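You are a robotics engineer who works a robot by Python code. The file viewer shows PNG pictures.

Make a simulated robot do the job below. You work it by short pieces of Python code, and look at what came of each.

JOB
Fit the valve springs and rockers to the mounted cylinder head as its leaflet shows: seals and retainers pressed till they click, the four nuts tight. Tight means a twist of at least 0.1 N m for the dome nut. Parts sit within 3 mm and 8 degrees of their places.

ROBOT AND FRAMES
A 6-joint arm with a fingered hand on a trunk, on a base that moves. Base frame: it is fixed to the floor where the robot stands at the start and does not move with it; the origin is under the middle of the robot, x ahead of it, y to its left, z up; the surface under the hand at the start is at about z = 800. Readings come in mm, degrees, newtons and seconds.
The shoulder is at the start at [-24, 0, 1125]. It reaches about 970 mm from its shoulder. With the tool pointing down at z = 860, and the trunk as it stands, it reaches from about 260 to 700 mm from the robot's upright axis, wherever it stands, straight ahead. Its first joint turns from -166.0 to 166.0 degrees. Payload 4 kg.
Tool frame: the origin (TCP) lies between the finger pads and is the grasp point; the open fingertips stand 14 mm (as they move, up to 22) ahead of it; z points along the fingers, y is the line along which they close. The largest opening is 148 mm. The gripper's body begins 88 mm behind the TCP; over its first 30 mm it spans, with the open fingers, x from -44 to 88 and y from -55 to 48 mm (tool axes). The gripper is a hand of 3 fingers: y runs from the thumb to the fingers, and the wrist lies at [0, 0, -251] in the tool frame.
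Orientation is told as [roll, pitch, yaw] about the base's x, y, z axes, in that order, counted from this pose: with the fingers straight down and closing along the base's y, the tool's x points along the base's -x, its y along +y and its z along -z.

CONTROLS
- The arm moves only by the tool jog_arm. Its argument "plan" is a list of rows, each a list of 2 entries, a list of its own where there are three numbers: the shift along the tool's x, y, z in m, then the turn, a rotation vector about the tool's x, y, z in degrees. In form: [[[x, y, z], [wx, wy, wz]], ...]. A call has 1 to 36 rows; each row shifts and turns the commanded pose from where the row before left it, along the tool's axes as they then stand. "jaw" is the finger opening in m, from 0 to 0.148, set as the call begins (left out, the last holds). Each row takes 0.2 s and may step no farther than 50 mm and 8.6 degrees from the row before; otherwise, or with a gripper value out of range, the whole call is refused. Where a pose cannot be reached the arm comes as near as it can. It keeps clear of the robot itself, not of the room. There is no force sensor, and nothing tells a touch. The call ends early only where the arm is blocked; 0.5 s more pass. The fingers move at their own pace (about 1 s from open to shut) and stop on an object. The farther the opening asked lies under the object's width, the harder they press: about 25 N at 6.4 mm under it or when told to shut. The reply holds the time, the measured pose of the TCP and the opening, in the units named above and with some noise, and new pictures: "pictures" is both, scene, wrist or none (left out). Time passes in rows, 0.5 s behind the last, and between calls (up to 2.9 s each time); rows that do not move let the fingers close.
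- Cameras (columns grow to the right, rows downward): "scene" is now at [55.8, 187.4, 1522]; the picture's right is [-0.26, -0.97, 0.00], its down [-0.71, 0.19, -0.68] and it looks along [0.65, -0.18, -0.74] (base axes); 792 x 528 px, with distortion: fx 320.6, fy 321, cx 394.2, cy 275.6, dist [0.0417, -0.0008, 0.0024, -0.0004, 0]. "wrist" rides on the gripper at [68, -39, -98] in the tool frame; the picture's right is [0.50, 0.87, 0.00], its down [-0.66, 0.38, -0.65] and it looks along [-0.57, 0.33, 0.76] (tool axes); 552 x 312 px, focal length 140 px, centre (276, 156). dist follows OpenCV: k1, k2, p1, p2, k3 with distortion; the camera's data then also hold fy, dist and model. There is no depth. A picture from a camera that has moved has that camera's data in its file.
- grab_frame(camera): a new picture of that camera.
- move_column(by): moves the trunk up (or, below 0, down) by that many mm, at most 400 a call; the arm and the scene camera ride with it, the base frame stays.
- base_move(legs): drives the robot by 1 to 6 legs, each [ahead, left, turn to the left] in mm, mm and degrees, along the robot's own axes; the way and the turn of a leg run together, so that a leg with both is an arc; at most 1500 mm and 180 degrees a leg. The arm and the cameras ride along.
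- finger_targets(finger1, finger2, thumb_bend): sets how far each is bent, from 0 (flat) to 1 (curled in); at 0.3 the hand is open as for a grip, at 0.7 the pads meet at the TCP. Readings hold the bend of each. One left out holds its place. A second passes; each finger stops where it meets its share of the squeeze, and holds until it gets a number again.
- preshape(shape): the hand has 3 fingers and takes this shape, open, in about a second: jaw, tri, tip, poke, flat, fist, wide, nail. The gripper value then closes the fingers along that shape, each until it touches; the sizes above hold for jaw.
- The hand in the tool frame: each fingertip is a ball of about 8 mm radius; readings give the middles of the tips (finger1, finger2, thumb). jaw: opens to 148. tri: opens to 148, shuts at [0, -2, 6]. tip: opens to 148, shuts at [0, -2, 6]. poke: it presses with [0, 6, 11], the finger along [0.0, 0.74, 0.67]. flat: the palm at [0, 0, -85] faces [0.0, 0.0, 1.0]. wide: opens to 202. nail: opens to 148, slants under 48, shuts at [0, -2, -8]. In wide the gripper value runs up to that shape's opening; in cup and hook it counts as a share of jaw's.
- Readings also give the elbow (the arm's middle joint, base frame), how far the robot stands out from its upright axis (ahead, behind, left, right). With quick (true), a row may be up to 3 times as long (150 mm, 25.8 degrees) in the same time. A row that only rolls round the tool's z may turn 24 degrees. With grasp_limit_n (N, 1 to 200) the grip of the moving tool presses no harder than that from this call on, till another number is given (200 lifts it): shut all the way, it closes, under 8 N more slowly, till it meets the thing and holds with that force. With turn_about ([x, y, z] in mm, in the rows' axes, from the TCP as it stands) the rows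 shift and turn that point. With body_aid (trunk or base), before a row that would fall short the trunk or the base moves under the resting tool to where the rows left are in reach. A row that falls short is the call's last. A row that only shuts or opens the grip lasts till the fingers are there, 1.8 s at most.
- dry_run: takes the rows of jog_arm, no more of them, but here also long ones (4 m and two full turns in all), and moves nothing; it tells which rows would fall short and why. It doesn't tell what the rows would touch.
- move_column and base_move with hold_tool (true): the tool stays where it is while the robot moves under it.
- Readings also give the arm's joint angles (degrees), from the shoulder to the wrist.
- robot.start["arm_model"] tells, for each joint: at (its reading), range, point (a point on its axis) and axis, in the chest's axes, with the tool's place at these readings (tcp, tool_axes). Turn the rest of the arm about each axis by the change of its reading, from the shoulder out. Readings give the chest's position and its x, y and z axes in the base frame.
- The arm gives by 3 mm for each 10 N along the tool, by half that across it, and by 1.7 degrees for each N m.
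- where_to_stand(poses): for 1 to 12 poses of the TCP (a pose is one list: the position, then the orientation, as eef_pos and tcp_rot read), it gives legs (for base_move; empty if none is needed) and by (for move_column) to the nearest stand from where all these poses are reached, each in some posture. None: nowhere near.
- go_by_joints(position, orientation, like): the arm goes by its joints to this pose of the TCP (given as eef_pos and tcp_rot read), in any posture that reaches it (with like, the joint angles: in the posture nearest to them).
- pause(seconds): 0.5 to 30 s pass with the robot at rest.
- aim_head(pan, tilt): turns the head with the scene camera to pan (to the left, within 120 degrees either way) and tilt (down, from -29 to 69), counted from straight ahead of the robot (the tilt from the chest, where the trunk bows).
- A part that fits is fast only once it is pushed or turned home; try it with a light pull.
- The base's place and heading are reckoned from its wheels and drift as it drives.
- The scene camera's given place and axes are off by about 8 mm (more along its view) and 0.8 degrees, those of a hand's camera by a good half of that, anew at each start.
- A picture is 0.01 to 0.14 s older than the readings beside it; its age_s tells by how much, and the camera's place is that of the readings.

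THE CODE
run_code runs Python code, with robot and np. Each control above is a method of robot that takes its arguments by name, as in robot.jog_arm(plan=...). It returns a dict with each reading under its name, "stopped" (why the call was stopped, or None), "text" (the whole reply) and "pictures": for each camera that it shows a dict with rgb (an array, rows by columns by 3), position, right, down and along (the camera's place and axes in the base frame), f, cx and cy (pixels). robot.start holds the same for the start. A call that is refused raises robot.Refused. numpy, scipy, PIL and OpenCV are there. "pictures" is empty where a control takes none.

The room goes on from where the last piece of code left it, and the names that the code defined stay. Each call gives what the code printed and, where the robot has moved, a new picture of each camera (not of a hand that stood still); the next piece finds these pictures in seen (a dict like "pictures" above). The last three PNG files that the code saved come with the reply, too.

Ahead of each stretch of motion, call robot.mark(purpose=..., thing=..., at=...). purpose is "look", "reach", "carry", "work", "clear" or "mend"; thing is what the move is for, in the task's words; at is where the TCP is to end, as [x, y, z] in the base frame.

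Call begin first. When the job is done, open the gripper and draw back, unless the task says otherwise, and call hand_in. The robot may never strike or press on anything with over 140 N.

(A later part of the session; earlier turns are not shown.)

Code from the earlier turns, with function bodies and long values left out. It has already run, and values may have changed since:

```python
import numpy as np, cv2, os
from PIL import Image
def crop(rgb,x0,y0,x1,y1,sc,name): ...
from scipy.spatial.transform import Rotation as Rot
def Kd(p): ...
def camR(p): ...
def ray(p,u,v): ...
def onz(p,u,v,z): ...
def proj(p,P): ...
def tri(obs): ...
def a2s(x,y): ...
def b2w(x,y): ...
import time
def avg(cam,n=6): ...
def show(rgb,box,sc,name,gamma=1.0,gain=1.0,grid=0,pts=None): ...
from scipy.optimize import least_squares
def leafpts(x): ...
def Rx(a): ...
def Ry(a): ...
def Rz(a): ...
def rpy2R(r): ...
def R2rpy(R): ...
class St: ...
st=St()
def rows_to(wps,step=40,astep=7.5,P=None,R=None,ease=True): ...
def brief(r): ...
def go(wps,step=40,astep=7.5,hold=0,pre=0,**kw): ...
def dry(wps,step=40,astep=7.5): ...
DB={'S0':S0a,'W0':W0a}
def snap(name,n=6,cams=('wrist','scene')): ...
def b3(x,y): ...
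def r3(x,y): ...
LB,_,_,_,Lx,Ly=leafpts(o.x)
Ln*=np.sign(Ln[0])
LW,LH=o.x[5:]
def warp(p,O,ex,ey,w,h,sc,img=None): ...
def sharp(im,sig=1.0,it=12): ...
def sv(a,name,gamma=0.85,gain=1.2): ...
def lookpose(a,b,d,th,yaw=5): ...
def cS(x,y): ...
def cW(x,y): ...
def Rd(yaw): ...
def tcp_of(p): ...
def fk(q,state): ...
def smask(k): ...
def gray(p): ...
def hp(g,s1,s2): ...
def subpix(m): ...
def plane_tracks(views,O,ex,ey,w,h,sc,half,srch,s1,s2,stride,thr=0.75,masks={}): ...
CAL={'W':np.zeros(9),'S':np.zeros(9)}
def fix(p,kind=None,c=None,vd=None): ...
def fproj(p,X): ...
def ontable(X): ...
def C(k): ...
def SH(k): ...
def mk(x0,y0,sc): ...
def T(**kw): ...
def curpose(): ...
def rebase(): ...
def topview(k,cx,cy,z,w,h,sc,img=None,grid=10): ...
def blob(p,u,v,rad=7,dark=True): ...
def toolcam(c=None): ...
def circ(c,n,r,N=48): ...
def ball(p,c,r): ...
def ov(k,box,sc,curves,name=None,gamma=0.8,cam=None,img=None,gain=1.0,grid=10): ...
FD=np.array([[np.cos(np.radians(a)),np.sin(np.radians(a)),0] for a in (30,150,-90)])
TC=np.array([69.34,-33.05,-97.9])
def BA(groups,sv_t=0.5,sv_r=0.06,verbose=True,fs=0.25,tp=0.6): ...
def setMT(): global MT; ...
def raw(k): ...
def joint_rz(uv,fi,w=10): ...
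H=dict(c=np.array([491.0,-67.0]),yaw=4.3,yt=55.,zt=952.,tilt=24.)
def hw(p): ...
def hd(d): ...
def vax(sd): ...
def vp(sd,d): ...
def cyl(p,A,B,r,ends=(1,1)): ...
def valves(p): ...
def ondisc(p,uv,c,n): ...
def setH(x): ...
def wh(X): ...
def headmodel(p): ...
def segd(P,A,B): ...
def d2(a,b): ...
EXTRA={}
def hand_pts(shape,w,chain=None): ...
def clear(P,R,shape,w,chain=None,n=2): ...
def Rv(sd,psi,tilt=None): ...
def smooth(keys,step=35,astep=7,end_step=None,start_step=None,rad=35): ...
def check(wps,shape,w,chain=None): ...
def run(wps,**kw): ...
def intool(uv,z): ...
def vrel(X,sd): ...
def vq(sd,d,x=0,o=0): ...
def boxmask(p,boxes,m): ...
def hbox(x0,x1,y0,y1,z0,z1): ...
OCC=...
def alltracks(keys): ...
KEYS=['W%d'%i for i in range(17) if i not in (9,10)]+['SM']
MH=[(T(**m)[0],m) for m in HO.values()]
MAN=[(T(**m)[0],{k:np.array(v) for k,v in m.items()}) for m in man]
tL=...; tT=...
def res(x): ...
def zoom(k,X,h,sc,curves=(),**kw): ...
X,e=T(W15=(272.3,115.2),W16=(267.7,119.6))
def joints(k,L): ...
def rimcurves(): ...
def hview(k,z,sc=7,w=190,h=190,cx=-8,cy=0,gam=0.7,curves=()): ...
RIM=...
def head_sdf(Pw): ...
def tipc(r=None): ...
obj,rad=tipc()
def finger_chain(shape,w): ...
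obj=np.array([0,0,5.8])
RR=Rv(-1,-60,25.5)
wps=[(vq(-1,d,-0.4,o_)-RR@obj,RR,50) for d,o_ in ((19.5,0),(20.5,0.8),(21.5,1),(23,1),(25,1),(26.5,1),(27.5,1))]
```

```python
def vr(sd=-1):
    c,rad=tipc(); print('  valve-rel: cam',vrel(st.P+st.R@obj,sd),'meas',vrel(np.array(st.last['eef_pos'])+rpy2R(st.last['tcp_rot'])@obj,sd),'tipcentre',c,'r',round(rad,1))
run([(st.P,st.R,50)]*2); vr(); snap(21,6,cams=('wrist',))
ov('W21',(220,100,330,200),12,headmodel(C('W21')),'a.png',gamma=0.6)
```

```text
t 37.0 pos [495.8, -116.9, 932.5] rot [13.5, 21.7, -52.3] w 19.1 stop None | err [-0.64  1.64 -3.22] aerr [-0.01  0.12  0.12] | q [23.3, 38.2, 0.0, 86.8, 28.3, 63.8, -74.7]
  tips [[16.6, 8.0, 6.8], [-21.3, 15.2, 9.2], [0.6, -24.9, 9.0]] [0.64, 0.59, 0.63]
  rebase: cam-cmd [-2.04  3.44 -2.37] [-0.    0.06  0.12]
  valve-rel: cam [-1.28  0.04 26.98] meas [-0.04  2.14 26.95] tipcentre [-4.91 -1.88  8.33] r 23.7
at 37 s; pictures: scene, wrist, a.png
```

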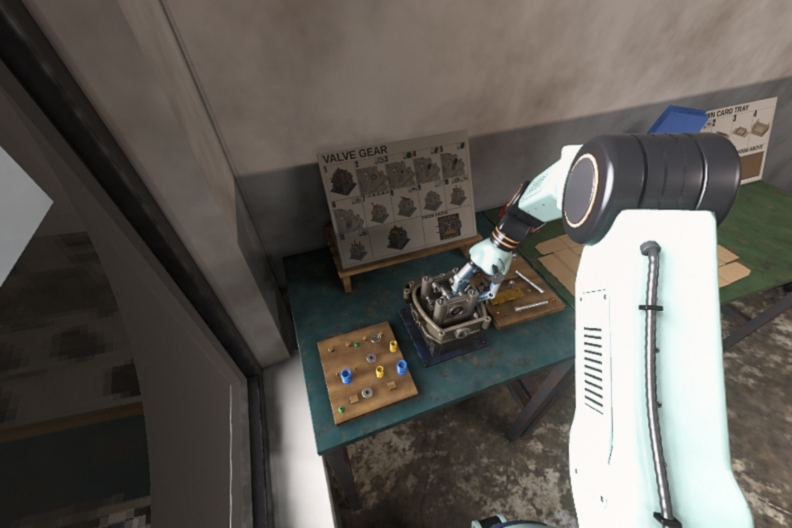

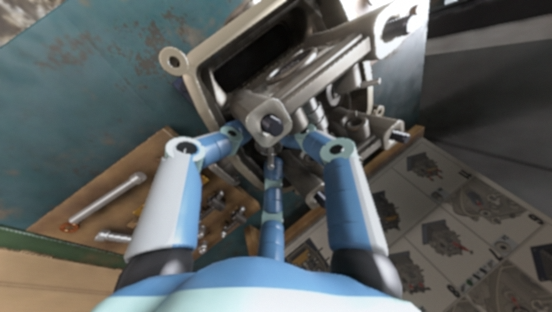

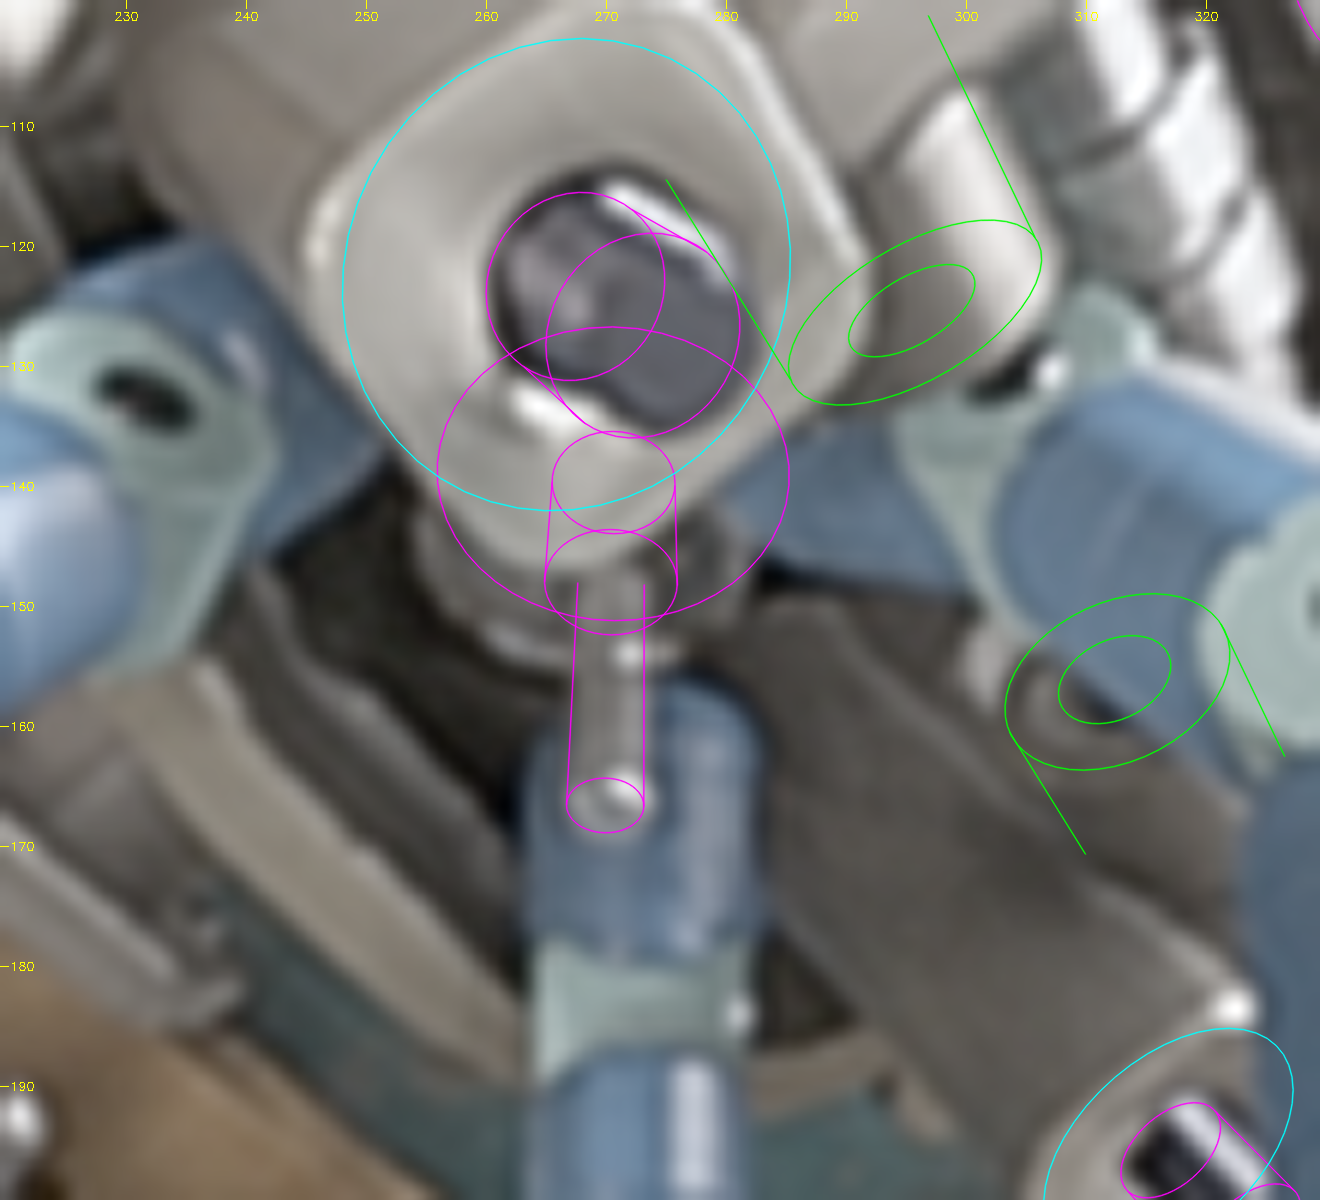

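```python
r=robot.pause(seconds=1.0); st.last=r; print(r['grip_width'],r['fingertips'],r['bend']); rebase(); vr(); snap(22,6,cams=('wrist',))
ov('W22',(220,100,330,200),12,headmodel(C('W22')),'a.png',gamma=0.6)
```

```text
21.6 [[16.6, 8.0, 6.8], [-16.9, 11.1, 6.0], [-0.1, -19.3, 6.0]] [0.64, 0.63, 0.64]
  rebase: cam-cmd [ 0.18  0.51 -2.75] [-0.01  0.22  0.12]
  valve-rel: cam [-1.08  0.75 29.68] meas [ 0.41  1.99 28.22] tipcentre [-1.03  0.03  6.27] r 19.3
at 38 s; pictures: scene, wrist, a.png
```

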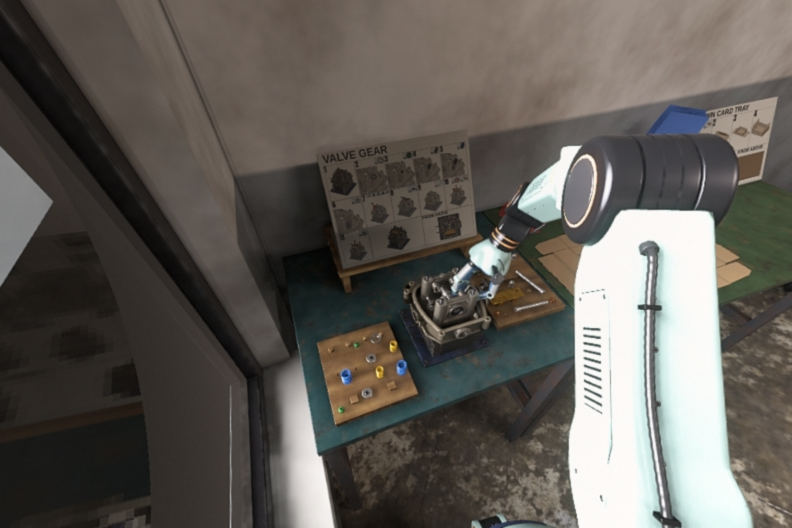

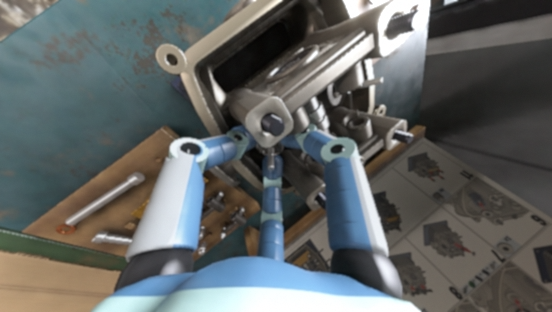

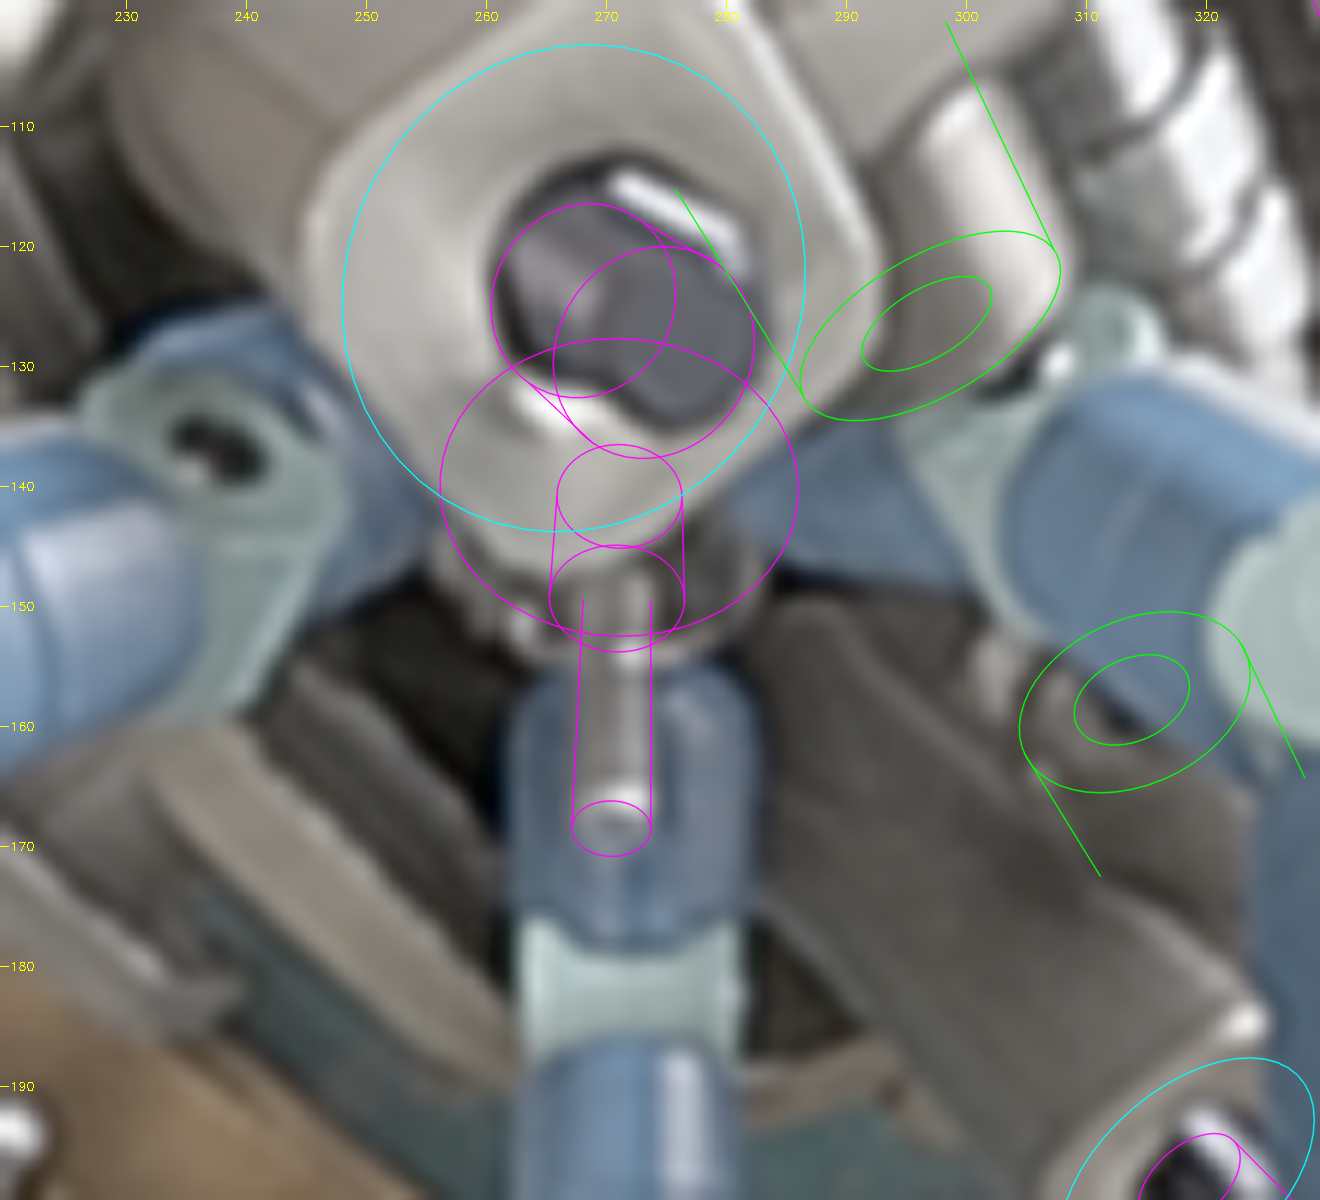

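```python
def handmask(k,marg=4):
    stt=DB[k]['state']; m=np.ones((312,552),np.uint8); tc=toolcam()
    for fi,tp_ in enumerate(np.array(stt['fingertips'],float)):
        r=np.hypot(*tp_[:2]); nail=tp_[2]<-2
        ch=finger_chain('nail' if nail else 'tip',2*(r-8)) if r<60 else np.array([(35,-92),(64.7,-50),(76,-19.5),(r,6.3)])
        for j in range(3):
            q=np.vstack([fproj(tc,ball(tc,FD[fi]*c_[0]+[0,0,c_[1]],rr+marg)) for c_,rr in ((ch[j],(13,12,11)[j]),(ch[j+1],(12,11,9)[j]))])
            cv2.fillConvexPoly(m,cv2.convexHull(np.clip(q,-2000,2000).astype(np.int32)),0)
    m[245:,85:435]=0; m[120:162,240:300]=0 if stt['grip_width']<60 else m[120:162,240:300]
    return m
PL={'table':dict(O=np.array([800,320,800.6]),ex=np.array([0,-1.,0]),ey=np.array([-1.,0,0]),w=760,h=540,sc=1.0,half=14,s1=1.5,s2=8,stride=12),
    'leaf':dict(O=LB+Ly*LH-4.67*Ln,ex=Lx,ey=-Ly,w=LW,h=LH,sc=1.5,half=18,s1=1.5,s2=8,stride=20),
    'rim':dict(O=hw([100,110,926.3]),ex=hd([0,-1.,0]),ey=hd([-1.,0,0]),w=220,h=215,sc=3.0,half=6.5,s1=0.5,s2=4,stride=0)}
# leaflet plane from the adjusted points
XL=X[:len(tL)] if len(np.shape(X))==2 and len(X)>len(tL) else None
CAL['W'],CAL['S'],VD,XB=BA([('plane',tL,Ln),('level',tT,[0,0,1]),('free',MAN+MH*4,None)],sv_t=0.8,sv_r=0.07,tp=2.0,verbose=False,fs=0.3); setMT(); print(CAL)
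XL=XB[:len(tL)]; c_=np.median(XL,0); n_=np.linalg.svd(XL-XL.mean(0))[2][2]; n_*=np.sign(n_@Ln); ex_=Lx-(Lx@n_)*n_; ex_/=np.linalg.norm(ex_); ey_=np.cross(n_,ex_); ey_*=-np.sign(ey_[2])
O_=LB+Ly*LH; O_=O_-((O_-XL.mean(0))@n_)*n_; PL['leaf'].update(O=O_,ex=ex_,ey=ey_); PL['table']['O'][2]=np.median(XB[len(tL):len(tL)+len(tT),2]); print(PL['table']['O'],np.degrees(np.arccos(n_@Ln)))
def vmask(k,pl,p):
    m=handmask(k) if k[0]=='W' else np.ones((528,792),np.uint8)
    if pl=='table': m=boxmask(p,OCC,m)
    if pl=='leaf': m=boxmask(p,OCC[1:3],m)
    if pl=='rim': m=boxmask(p,OCC[2:3],m)
    m[:2]=0;m[-2:]=0;m[:,:2]=0;m[:,-2:]=0
    return m.astype(np.float32)
def wplane(k,pl,p):
    q=PL[pl]; a=(q['O'],q['ex'],q['ey'],q['w'],q['h'],q['sc'])
    g=np.log(np.maximum(warp(p,*a,gray(p)),0)+8); m=(warp(p,*a,vmask(k,pl,p))>0.9).astype(np.float32)
    bl=lambda s_:cv2.GaussianBlur(g*m,(0,0),s_*q['sc'])/np.maximum(cv2.GaussianBlur(m,(0,0),s_*q['sc']),1e-3)
    aa,bb=np.meshgrid(np.arange(0,g.shape[1],8),np.arange(0,g.shape[0],8)); X_=(q['O']+aa[...,None]/q['sc']*q['ex']+bb[...,None]/q['sc']*q['ey']).reshape(-1,3)
    u0=fproj(p,X_); Jm=np.stack([fproj(p,X_+q['ex'])-u0,fproj(p,X_+q['ey'])-u0],-1); rs=np.linalg.svd(np.nan_to_num(Jm),compute_uv=False)[:,1].reshape(aa.shape)
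    return ((bl(q['s1'])-bl(q['s2']))*m).astype(np.float32),m,np.minimum(cv2.resize(rs.astype(np.float32),g.shape[::-1]),3)
def mosaic(keys):
    for pl in PL:
        num=den=0
        for k in keys:
            g,m,rs=wplane(k,pl,C(k)); w=cv2.erode(m,np.ones((5,5)))*(rs*(1.4 if k[0]=='S' else 1))**3*(rs>0.2); num=num+g*w; den=den+w
        PL[pl]['img']=(num/np.maximum(den,1e-6)).astype(np.float32); PL[pl]['ok']=den>1e-4
    aa,bb=np.meshgrid(np.arange(760),np.arange(540)); x,y=800-bb,320-aa
    PL['table']['ok']&=(x>292+(280-y)*0.09)&(y>-425)&(y<283)&(x<770)
EARP=[(-85.6,59.1),(-85.6,-59.1),(56.8,84),(76.5,62.5),(74,-47.5)]
def localize(k,verbose=True,prior=(1.0,0.08),extra=()):
    vd=np.zeros(6)
    for it in range(2):
        p=fix(DB[k],k[0],None,vd); Xs=[];U=[];Wt=[];nm=[]
        for pl,q in PL.items():
            g,m,rs=wplane(k,pl,p); sc=q['sc']; Hh=int(q['half']*sc); S=int((5 if it==0 else 3)*sc)
            if pl=='rim': cand=[(int((110-y)*sc),int((100-x)*sc)) for x,y in EARP]
            else: cand=[(a,b) for b in range(Hh+S,g.shape[0]-Hh-S,int(q['stride']*sc)) for a in range(Hh+S,g.shape[1]-Hh-S,int(q['stride']*sc))]
            for a,b in cand:
                if min(a,b)<Hh+S or rs[b,a]<0.25 or not q['ok'][b-Hh:b+Hh+1,a-Hh:a+Hh+1].all() or not m[b-Hh-1:b+Hh+2,a-Hh-1:a+Hh+2].all(): continue
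                T_=q['img'][b-Hh:b+Hh+1,a-Hh:a+Hh+1]
                if T_.std()<0.008: continue
                r=subpix(cv2.matchTemplate(g[b-Hh-S:b+Hh+S+1,a-Hh-S:a+Hh+S+1],T_,cv2.TM_CCOEFF_NORMED))
                if r and r[2]>0.7:
                    X_=q['O']+(a+.5)/sc*q['ex']+(b+.5)/sc*q['ey']; Xs.append(X_); U.append(fproj(p,X_+(r[0]-S)/sc*q['ex']+(r[1]-S)/sc*q['ey'])[0]); Wt.append(1/0.35); nm.append(pl)
        for X_,uv in extra: Xs.append(np.array(X_)); U.append(np.array(uv)); Wt.append(1/0.3); nm.append('x')
        if not Xs: print('no matches'); VD[k]=vd; return vd
        Xs,U,Wt=np.array(Xs),np.array(U),np.array(Wt); w=np.ones(len(Xs))
        for j in range(5):
            f=lambda v:np.r_[((fproj(fix(DB[k],k[0],None,v),Xs)-U)*(Wt*w)[:,None]).ravel(),v/np.repeat(prior,3)]
            o=least_squares(f,vd); vd=o.x; e=np.linalg.norm(fproj(fix(DB[k],k[0],None,vd),Xs)-U,axis=1); w=1/np.sqrt(1+(e/0.35)**2)
    VD[k]=vd
    if verbose: print('  loc',k,vd,'n',{n:nm.count(n) for n in set(nm)},'med',np.median(e).round(2),'sd',np.sqrt(np.diag(np.linalg.inv(o.jac.T@o.jac)))[:3])
    return vd
def pose(k):
    """true TCP pose from the localised camera"""
    p=C(k); R=camR(p)@camR(toolcam()).T; return p['position']-R@TC,R
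mosaic(KEYS)
sv(np.clip(128+PL['table']['img']*900,0,255)*PL['table']['ok'],'a.png',1,1); sv(np.clip(128+PL['rim']['img']*150,0,255)*PL['rim']['ok'],'b.png',1,1)
t=time.time()
for k in ['W%d'%i for i in (14,17,18,19,20,21,22)]:
    old=VD.get(k); localize(k); P,R=pose(k); print(k,vrel(P+R@obj,-1),'meas',vrel(np.array(DB[k]['state']['eef_pos'])+R@obj,-1))
print(time.time()-t)
ov('W22',(220,100,330,200),12,headmodel(C('W22')),'c.png',gamma=0.6)
```

```text
{'W': array([ 5.47,  1.09,  0.25,  0.12, -0.38,  0.59, -0.03, -0.53, -0.63]), 'S': array([  2.29,  -6.82, -10.77,   0.32,   0.22,   0.63,  -0.21,  -0.36,   0.  ])}
[800.   320.   800.64] 0.4035215690174381
  loc W14 [ 0.03 -0.59 -0.5  -0.1  -0.   -0.07] n {'rim': 1, 'table': 47, 'leaf': 30} med 0.15 sd [0.17 0.17 0.15]
W14 [-1.2  -1.83 34.03] meas [ 0.68 -0.56 33.9 ]
  loc W17 [ 0.35 -0.03 -0.23  0.08  0.02  0.01] n {'rim': 2, 'table': 5, 'leaf': 20} med 0.13 sd [0.31 0.24 0.25]
W17 [  3.81 -47.72 -36.78] meas [  4.69 -45.02 -37.23]
  loc W18 [ 0.09  1.    0.08  0.02 -0.01  0.1 ] n {'rim': 1, 'table': 89, 'leaf': 59} med 0.15 sd [0.16 0.16 0.14]
W18 [ -1.51   2.37 -23.26] meas [ -2.01   3.14 -24.81]
  loc W19 [-0.22  0.05 -0.79 -0.03  0.03  0.03] n {'rim': 1, 'table': 38, 'leaf': 47} med 0.14 sd [0.16 0.17 0.16]
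W19 [ 1.92 -1.83 19.67] meas [ 2.92 -0.75 19.95]
  loc W20 [-1.26  0.68 -0.39  0.04  0.06  0.04] n {'rim': 1, 'table': 40, 'leaf': 45} med 0.11 sd [0.16 0.17 0.16]
W20 [-0.85  1.69 24.1 ] meas [ 0.38  3.04 23.33]
  loc W21 [-0.84 -0.44  0.1  -0.07  0.11  0.02] n {'rim': 1, 'table': 41, 'leaf': 46} med 0.16 sd [0.17 0.19 0.17]
W21 [-2.39  0.51 26.79] meas [-0.04  2.14 26.95]
  loc W22 [-0.2  -0.84  0.54  0.06 -0.05 -0.03] n {'rim': 1, 'table': 34, 'leaf': 43} med 0.1 sd [0.16 0.18 0.16]
W22 [-1.25  1.2  28.8 ] meas [ 0.41  1.99 28.22]
8.638411283493042
at 38 s; pictures: a.png, b.png, c.png
```

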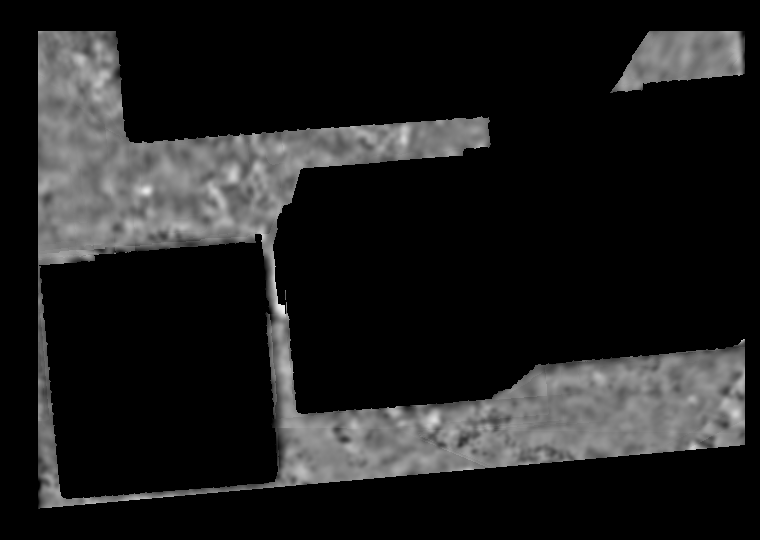

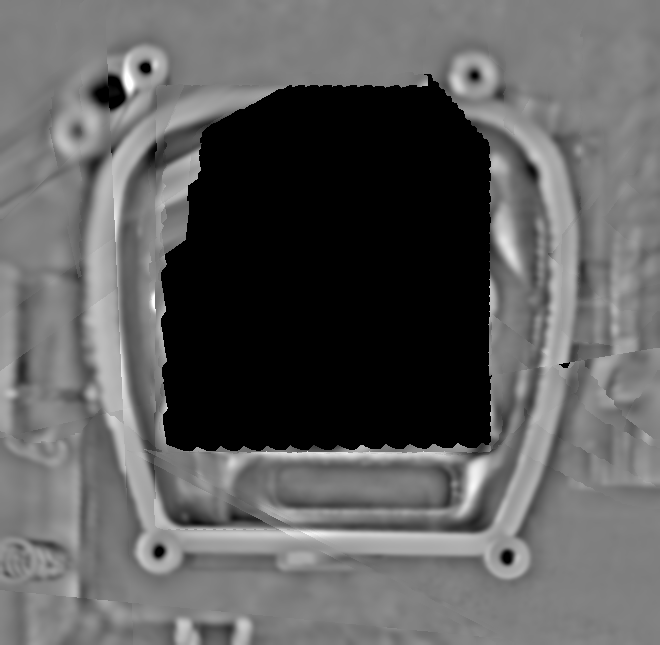

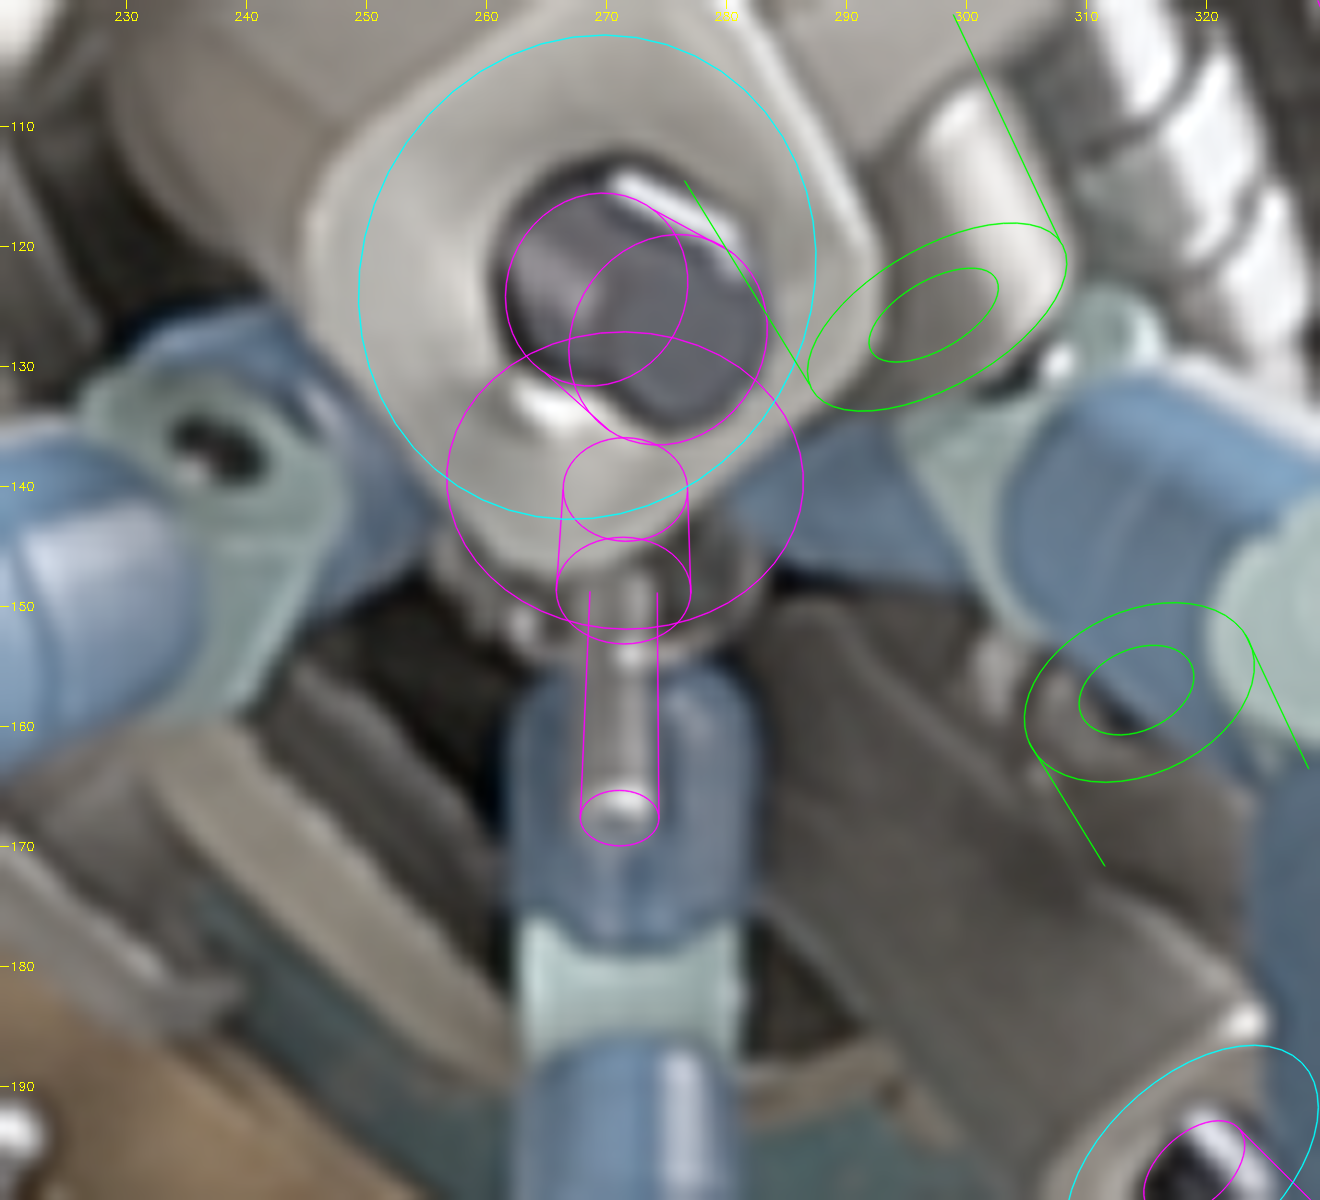

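```python
def vdir(sd,x=0,o=0,d=0): return vq(sd,d,x,o)-vq(sd,0)
def look(n,frames=6,scene=False):
    snap(n,frames,cams=('wrist','scene') if scene else ('wrist',)); k='W%s'%n; localize(k); P,R=pose(k)
    print('  true-cmd',P-st.P,np.degrees(Rot.from_matrix(R@st.R.T).as_rotvec())); st.P,st.R=P,R; return k
def run(wps,rb=False,**kw):
    rows,_=rows_to(wps,50,8.5); d=robot.dry_run(plan=rows[:36])
    if 'every row' not in d['text']: print(d['text']); raise RuntimeError('not in reach')
    r=go(wps,50,8.5,**kw); print('  tips',r['fingertips'],r['bend'])
    if rb: rebase()
    return r
st.P,st.R=pose('W22')
run([(st.P+vdir(-1,0.8*t,-3.0*t,0.8*t),st.R,50) for t in (1/3,2/3,1)],hold=1); k=look(23); vr()
ov(k,(240,115,310,180),18,headmodel(C(k))+[(circ(vp(-1,35),vax(-1),13.5),(255,255,0))],'a.png',gamma=0.6)
```

```text
t 39.3 pos [495.8, -116.9, 935.1] rot [13.5, 21.6, -52.4] w 20.1 stop None | err [ 0.79 -4.63  3.36] aerr [-0.13 -0.16 -0.2 ] | q [23.2, 38.1, 0.0, 86.7, 28.3, 64.0, -74.5]
  tips [[10.3, 4.7, 3.0], [-14.0, 7.1, 5.2], [0.0, -13.7, 4.1]] [0.69, 0.66, 0.65]
  loc W23 [ 0.28 -0.28 -1.13 -0.05  0.02 -0.05] n {'rim': 1, 'table': 37, 'leaf': 46} med 0.18 sd [0.17 0.19 0.16]
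  true-cmd [ 0.48 -2.78  3.27] [-0.03 -0.06 -0.14]
  valve-rel: cam [-0.2  -0.61 25.46] meas [-0.03  1.06 24.59] tipcentre [-2.46 -0.24  4.1 ] r 13.7
at 39 s; pictures: scene, wrist, a.png
```

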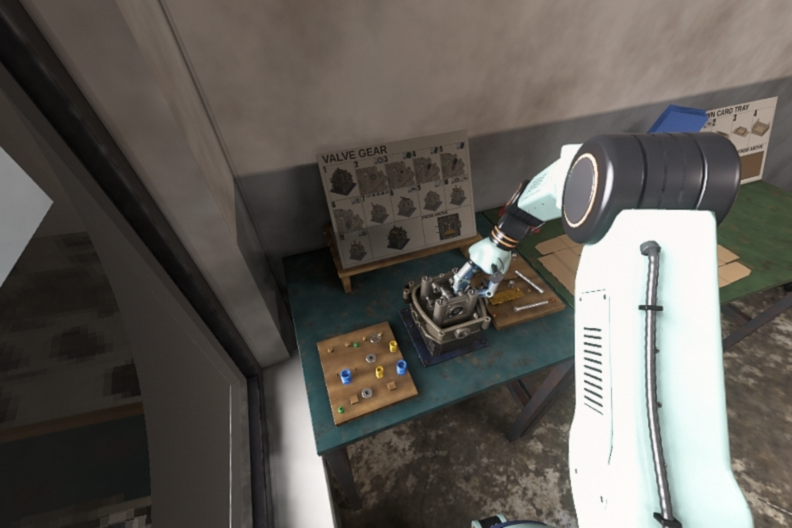

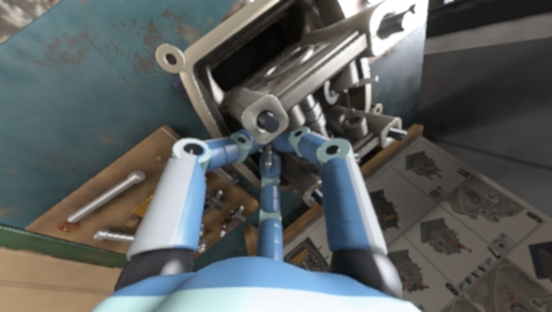

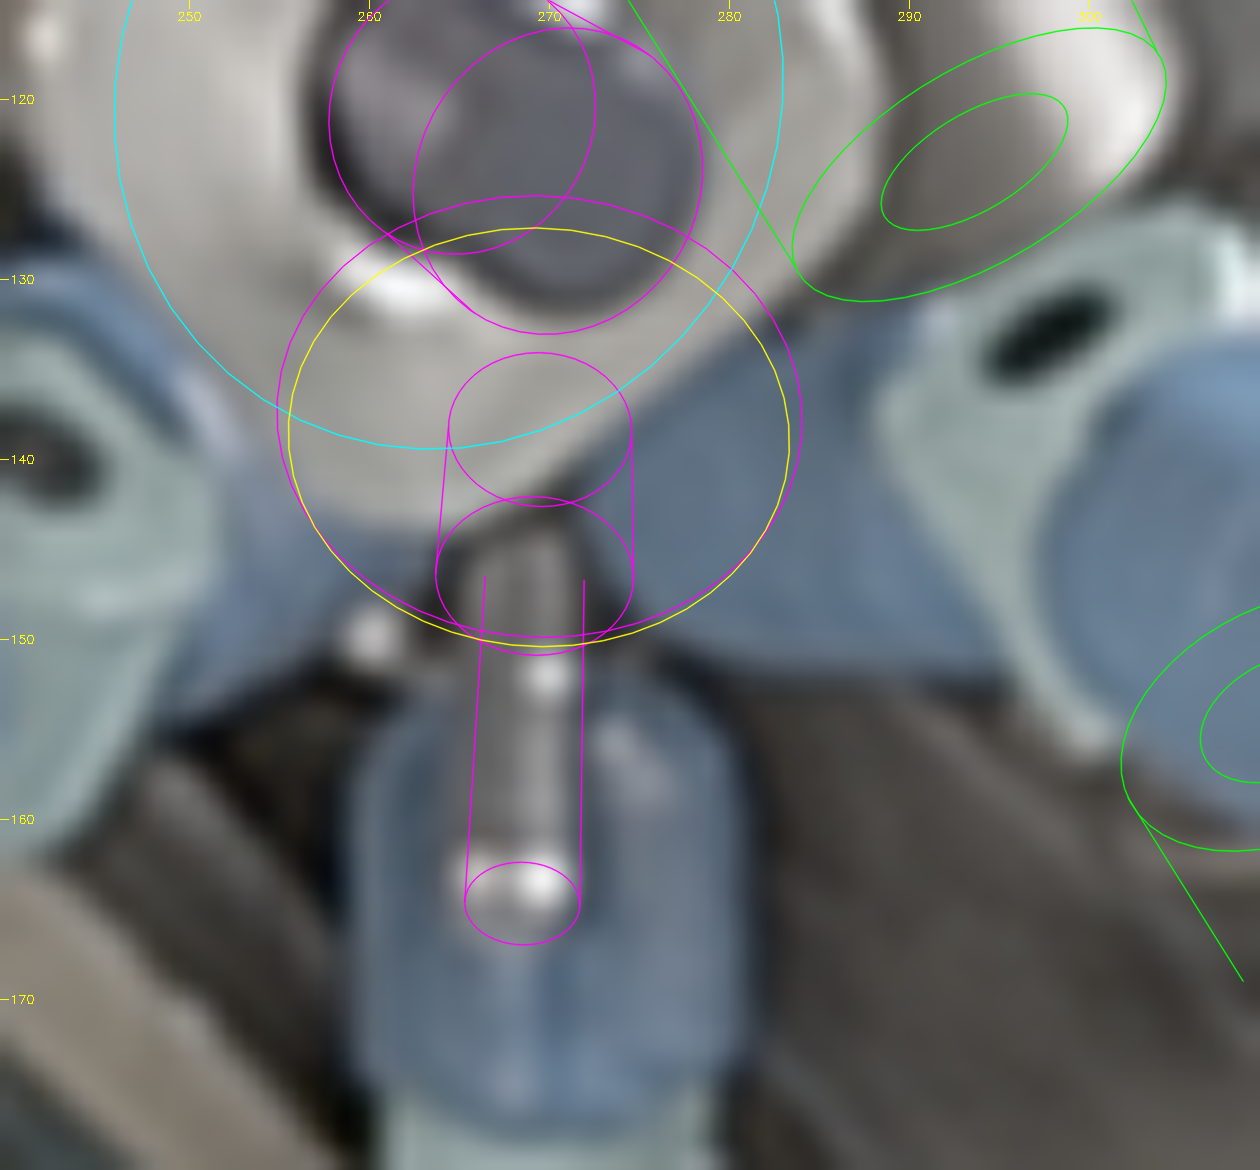

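```python
robot.mark(purpose='clear',thing='spring seat',at=[float(x) for x in vp(-1,-36)])
wps=[(vq(-1,d,-0.2,0.5)-RR@obj,RR,50) for d in (19,12,2,-10,-23,-34)]
run(wps,jaw=0.026,grasp_limit_n=200,hold=1); k=look(24,14); vr()
def seatview(k,sd,name='a.png'):
    Image.fromarray(np.hstack([zoom(k,vp(sd,30),22,17,cu,gamma=0.7,gain=1.4) for cu in (headmodel(C(k))+[(circ(vp(sd,34.5),vax(sd),13.5),(255,255,0))],[])])).save(name)
seatview(k,-1)
```

```text
t 40.9 pos [498.3, -139.2, 986.9] rot [13.2, 22.1, -52.9] w 26.1 stop None | err [ 0.63  1.72 -1.61] aerr [ 0.05  0.28 -0.25] | q [25.6, 35.5, 0.0, 82.1, 26.5, 71.5, -72.3]
  tips [[17.9, 11.1, 6.8], [-17.2, 9.7, 6.5], [-0.2, -20.7, 6.0]] [0.63, 0.63, 0.63]
  loc W24 [-0.47  0.06 -1.02  0.03 -0.02  0.03] n {'rim': 1, 'table': 92, 'leaf': 62} med 0.17 sd [0.16 0.16 0.15]
  true-cmd [-0.97  2.93 -2.95] [ 0.04  0.27 -0.34]
  valve-rel: cam [ -0.93  -1.   -30.06] meas [  0.56  -0.34 -31.84] tipcentre [ 0.77 -0.2   6.43] r 20.5
at 41 s; pictures: scene, wrist, a.png
```

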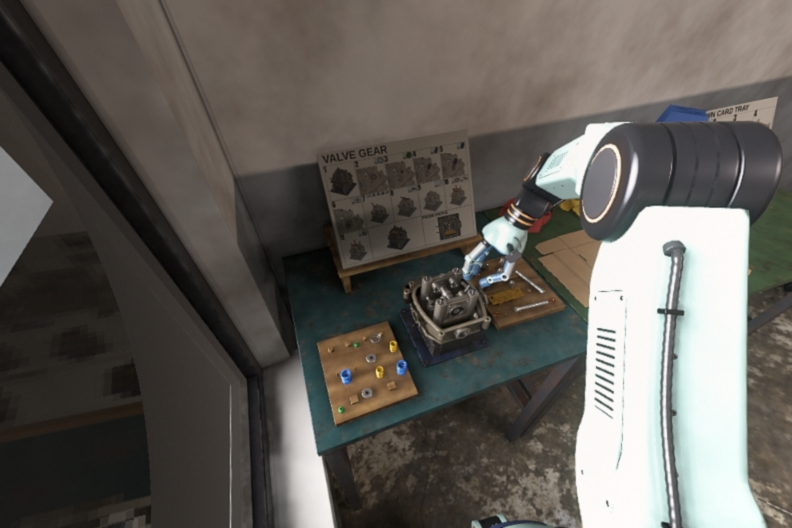

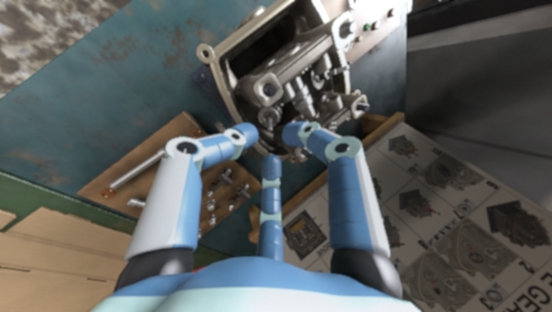

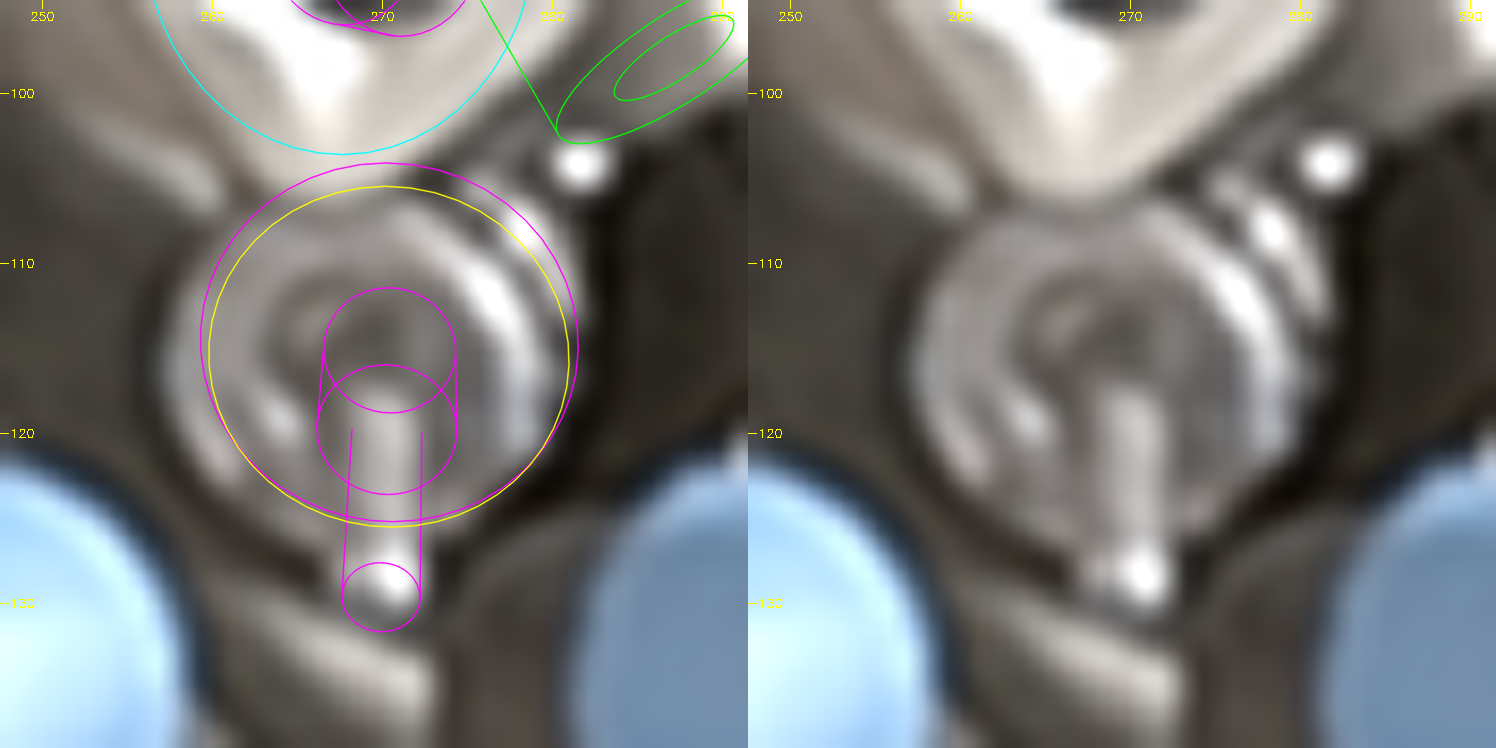

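```python
wps=smooth([([498,-138,1010],None),([499,-97,1012],Rd(-112))],step=30,astep=8)
if check(wps,'tip',26)>8:
    robot.mark(purpose='look',thing='spring seat',at=[499,-97,1012])
    run(wps,hold=1); k=look(25,16)
    Image.fromarray(np.vstack([np.hstack([zoom(k,vp(-1,30),20,18,cu,gamma=0.7,gain=1.4) for cu in (headmodel(C(k))+[(circ(vp(-1,34.5),vax(-1),13.5),(255,255,0))],[])]) for k in ('W25','W16')])).save('a.png')
```

```text
rows 8 min clear (20.7, 'tower', 'f2l2') at row 0
t 43.0 pos [501.5, -98.4, 1011.0] rot [0.3, 0.1, -112.1] w 26.1 stop None | err [ 2.5 -1.4 -1. ] aerr [-0.02 -0.32 -0.1 ] | q [11.1, 23.9, 0.0, 92.9, 1.9, 55.5, 10.0]
  tips [[17.9, 11.1, 6.8], [-17.2, 9.7, 6.5], [-0.2, -20.7, 6.0]] [0.63, 0.63, 0.63]
  loc W25 [ 0.99  1.81 -0.75 -0.    0.11  0.25] n {'rim': 2, 'table': 7, 'leaf': 45} med 0.2 sd [0.29 0.32 0.32]
  true-cmd [ 2.58  1.29 -0.71] [ 0.16 -0.13  0.12]
at 43 s; pictures: scene, wrist, a.png
```

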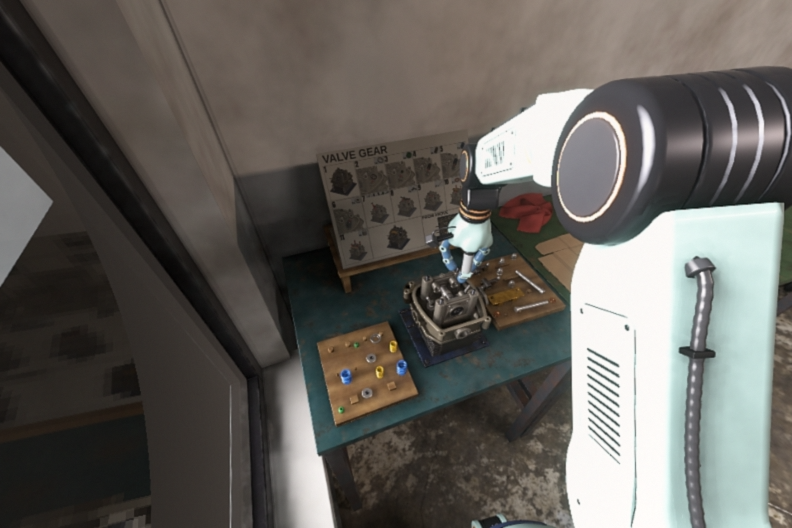

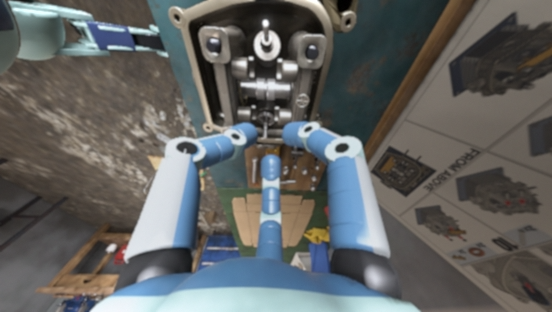

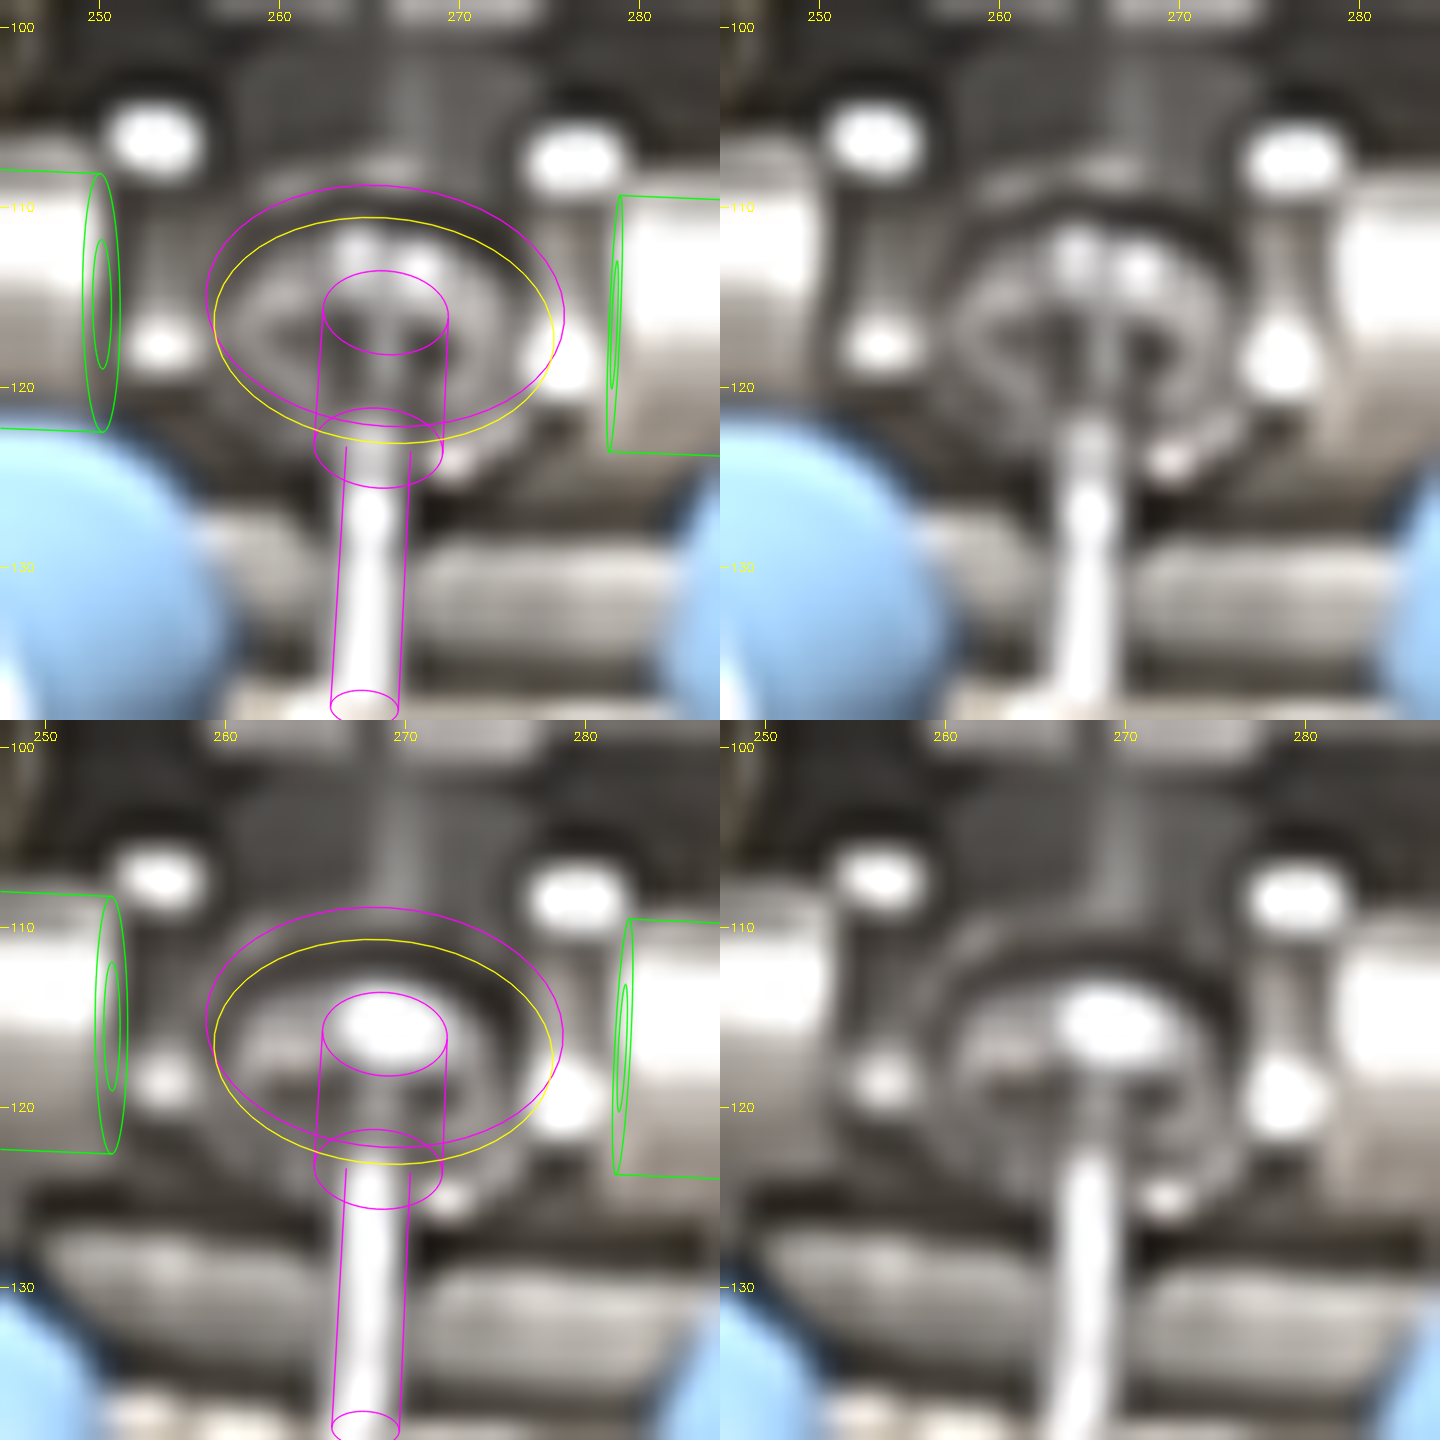

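```python
R_=Rv(1,-120,33); P_=hw([0,-50,1003])
cam=P_+R_@TC; print(wh(cam), np.degrees(np.arccos(((cam-vp(-1,35))/np.linalg.norm(cam-vp(-1,35)))@vax(-1))),np.linalg.norm(cam-vp(-1,35)))
print(fproj(toolcam(),R_.T@(vp(-1,35)-P_)))
wps=smooth([(P_,R_)],step=30,astep=7)
if check(wps,'tip',26)>8:
    robot.mark(purpose='look',thing='spring seat',at=[float(x) for x in P_])
    run(wps,hold=1); k=look(26,20)
    Image.fromarray(np.hstack([zoom(k,vp(-1,27),24,16,cu,gamma=0.7,gain=1.4) for cu in (headmodel(C(k))+[(circ(vp(-1,34.9),vax(-1),13.5),(255,255,0))],[])])).save('a.png')
```

```text
[   6.05   67.54 1043.4 ] 66.24191205985572 163.54586519760156
[[269.32  66.91]]
rows 5 min clear (10.7, 'stud', 'f0l2') at row 4
t 44.4 pos [496.9, -121.9, 1003.9] rot [18.3, -28.4, -119.8] w 26.1 stop None | err [ 0.92 -3.4   0.9 ] aerr [-0.36 -0.11  0.07] | q [-1.8, 24.6, 0.0, 101.1, -43.3, 53.6, 55.5]
  tips [[17.9, 11.1, 6.8], [-17.2, 9.7, 6.5], [-0.2, -20.7, 6.0]] [0.63, 0.63, 0.63]
  loc W26 [ 0.28 -0.56 -0.91  0.06  0.06 -0.02] n {'leaf': 53} med 0.12 sd [0.38 0.34 0.41]
  true-cmd [ 0.94 -2.31 -0.95] [-0.23 -0.04  0.08]
at 44 s; pictures: scene, wrist, a.png
```

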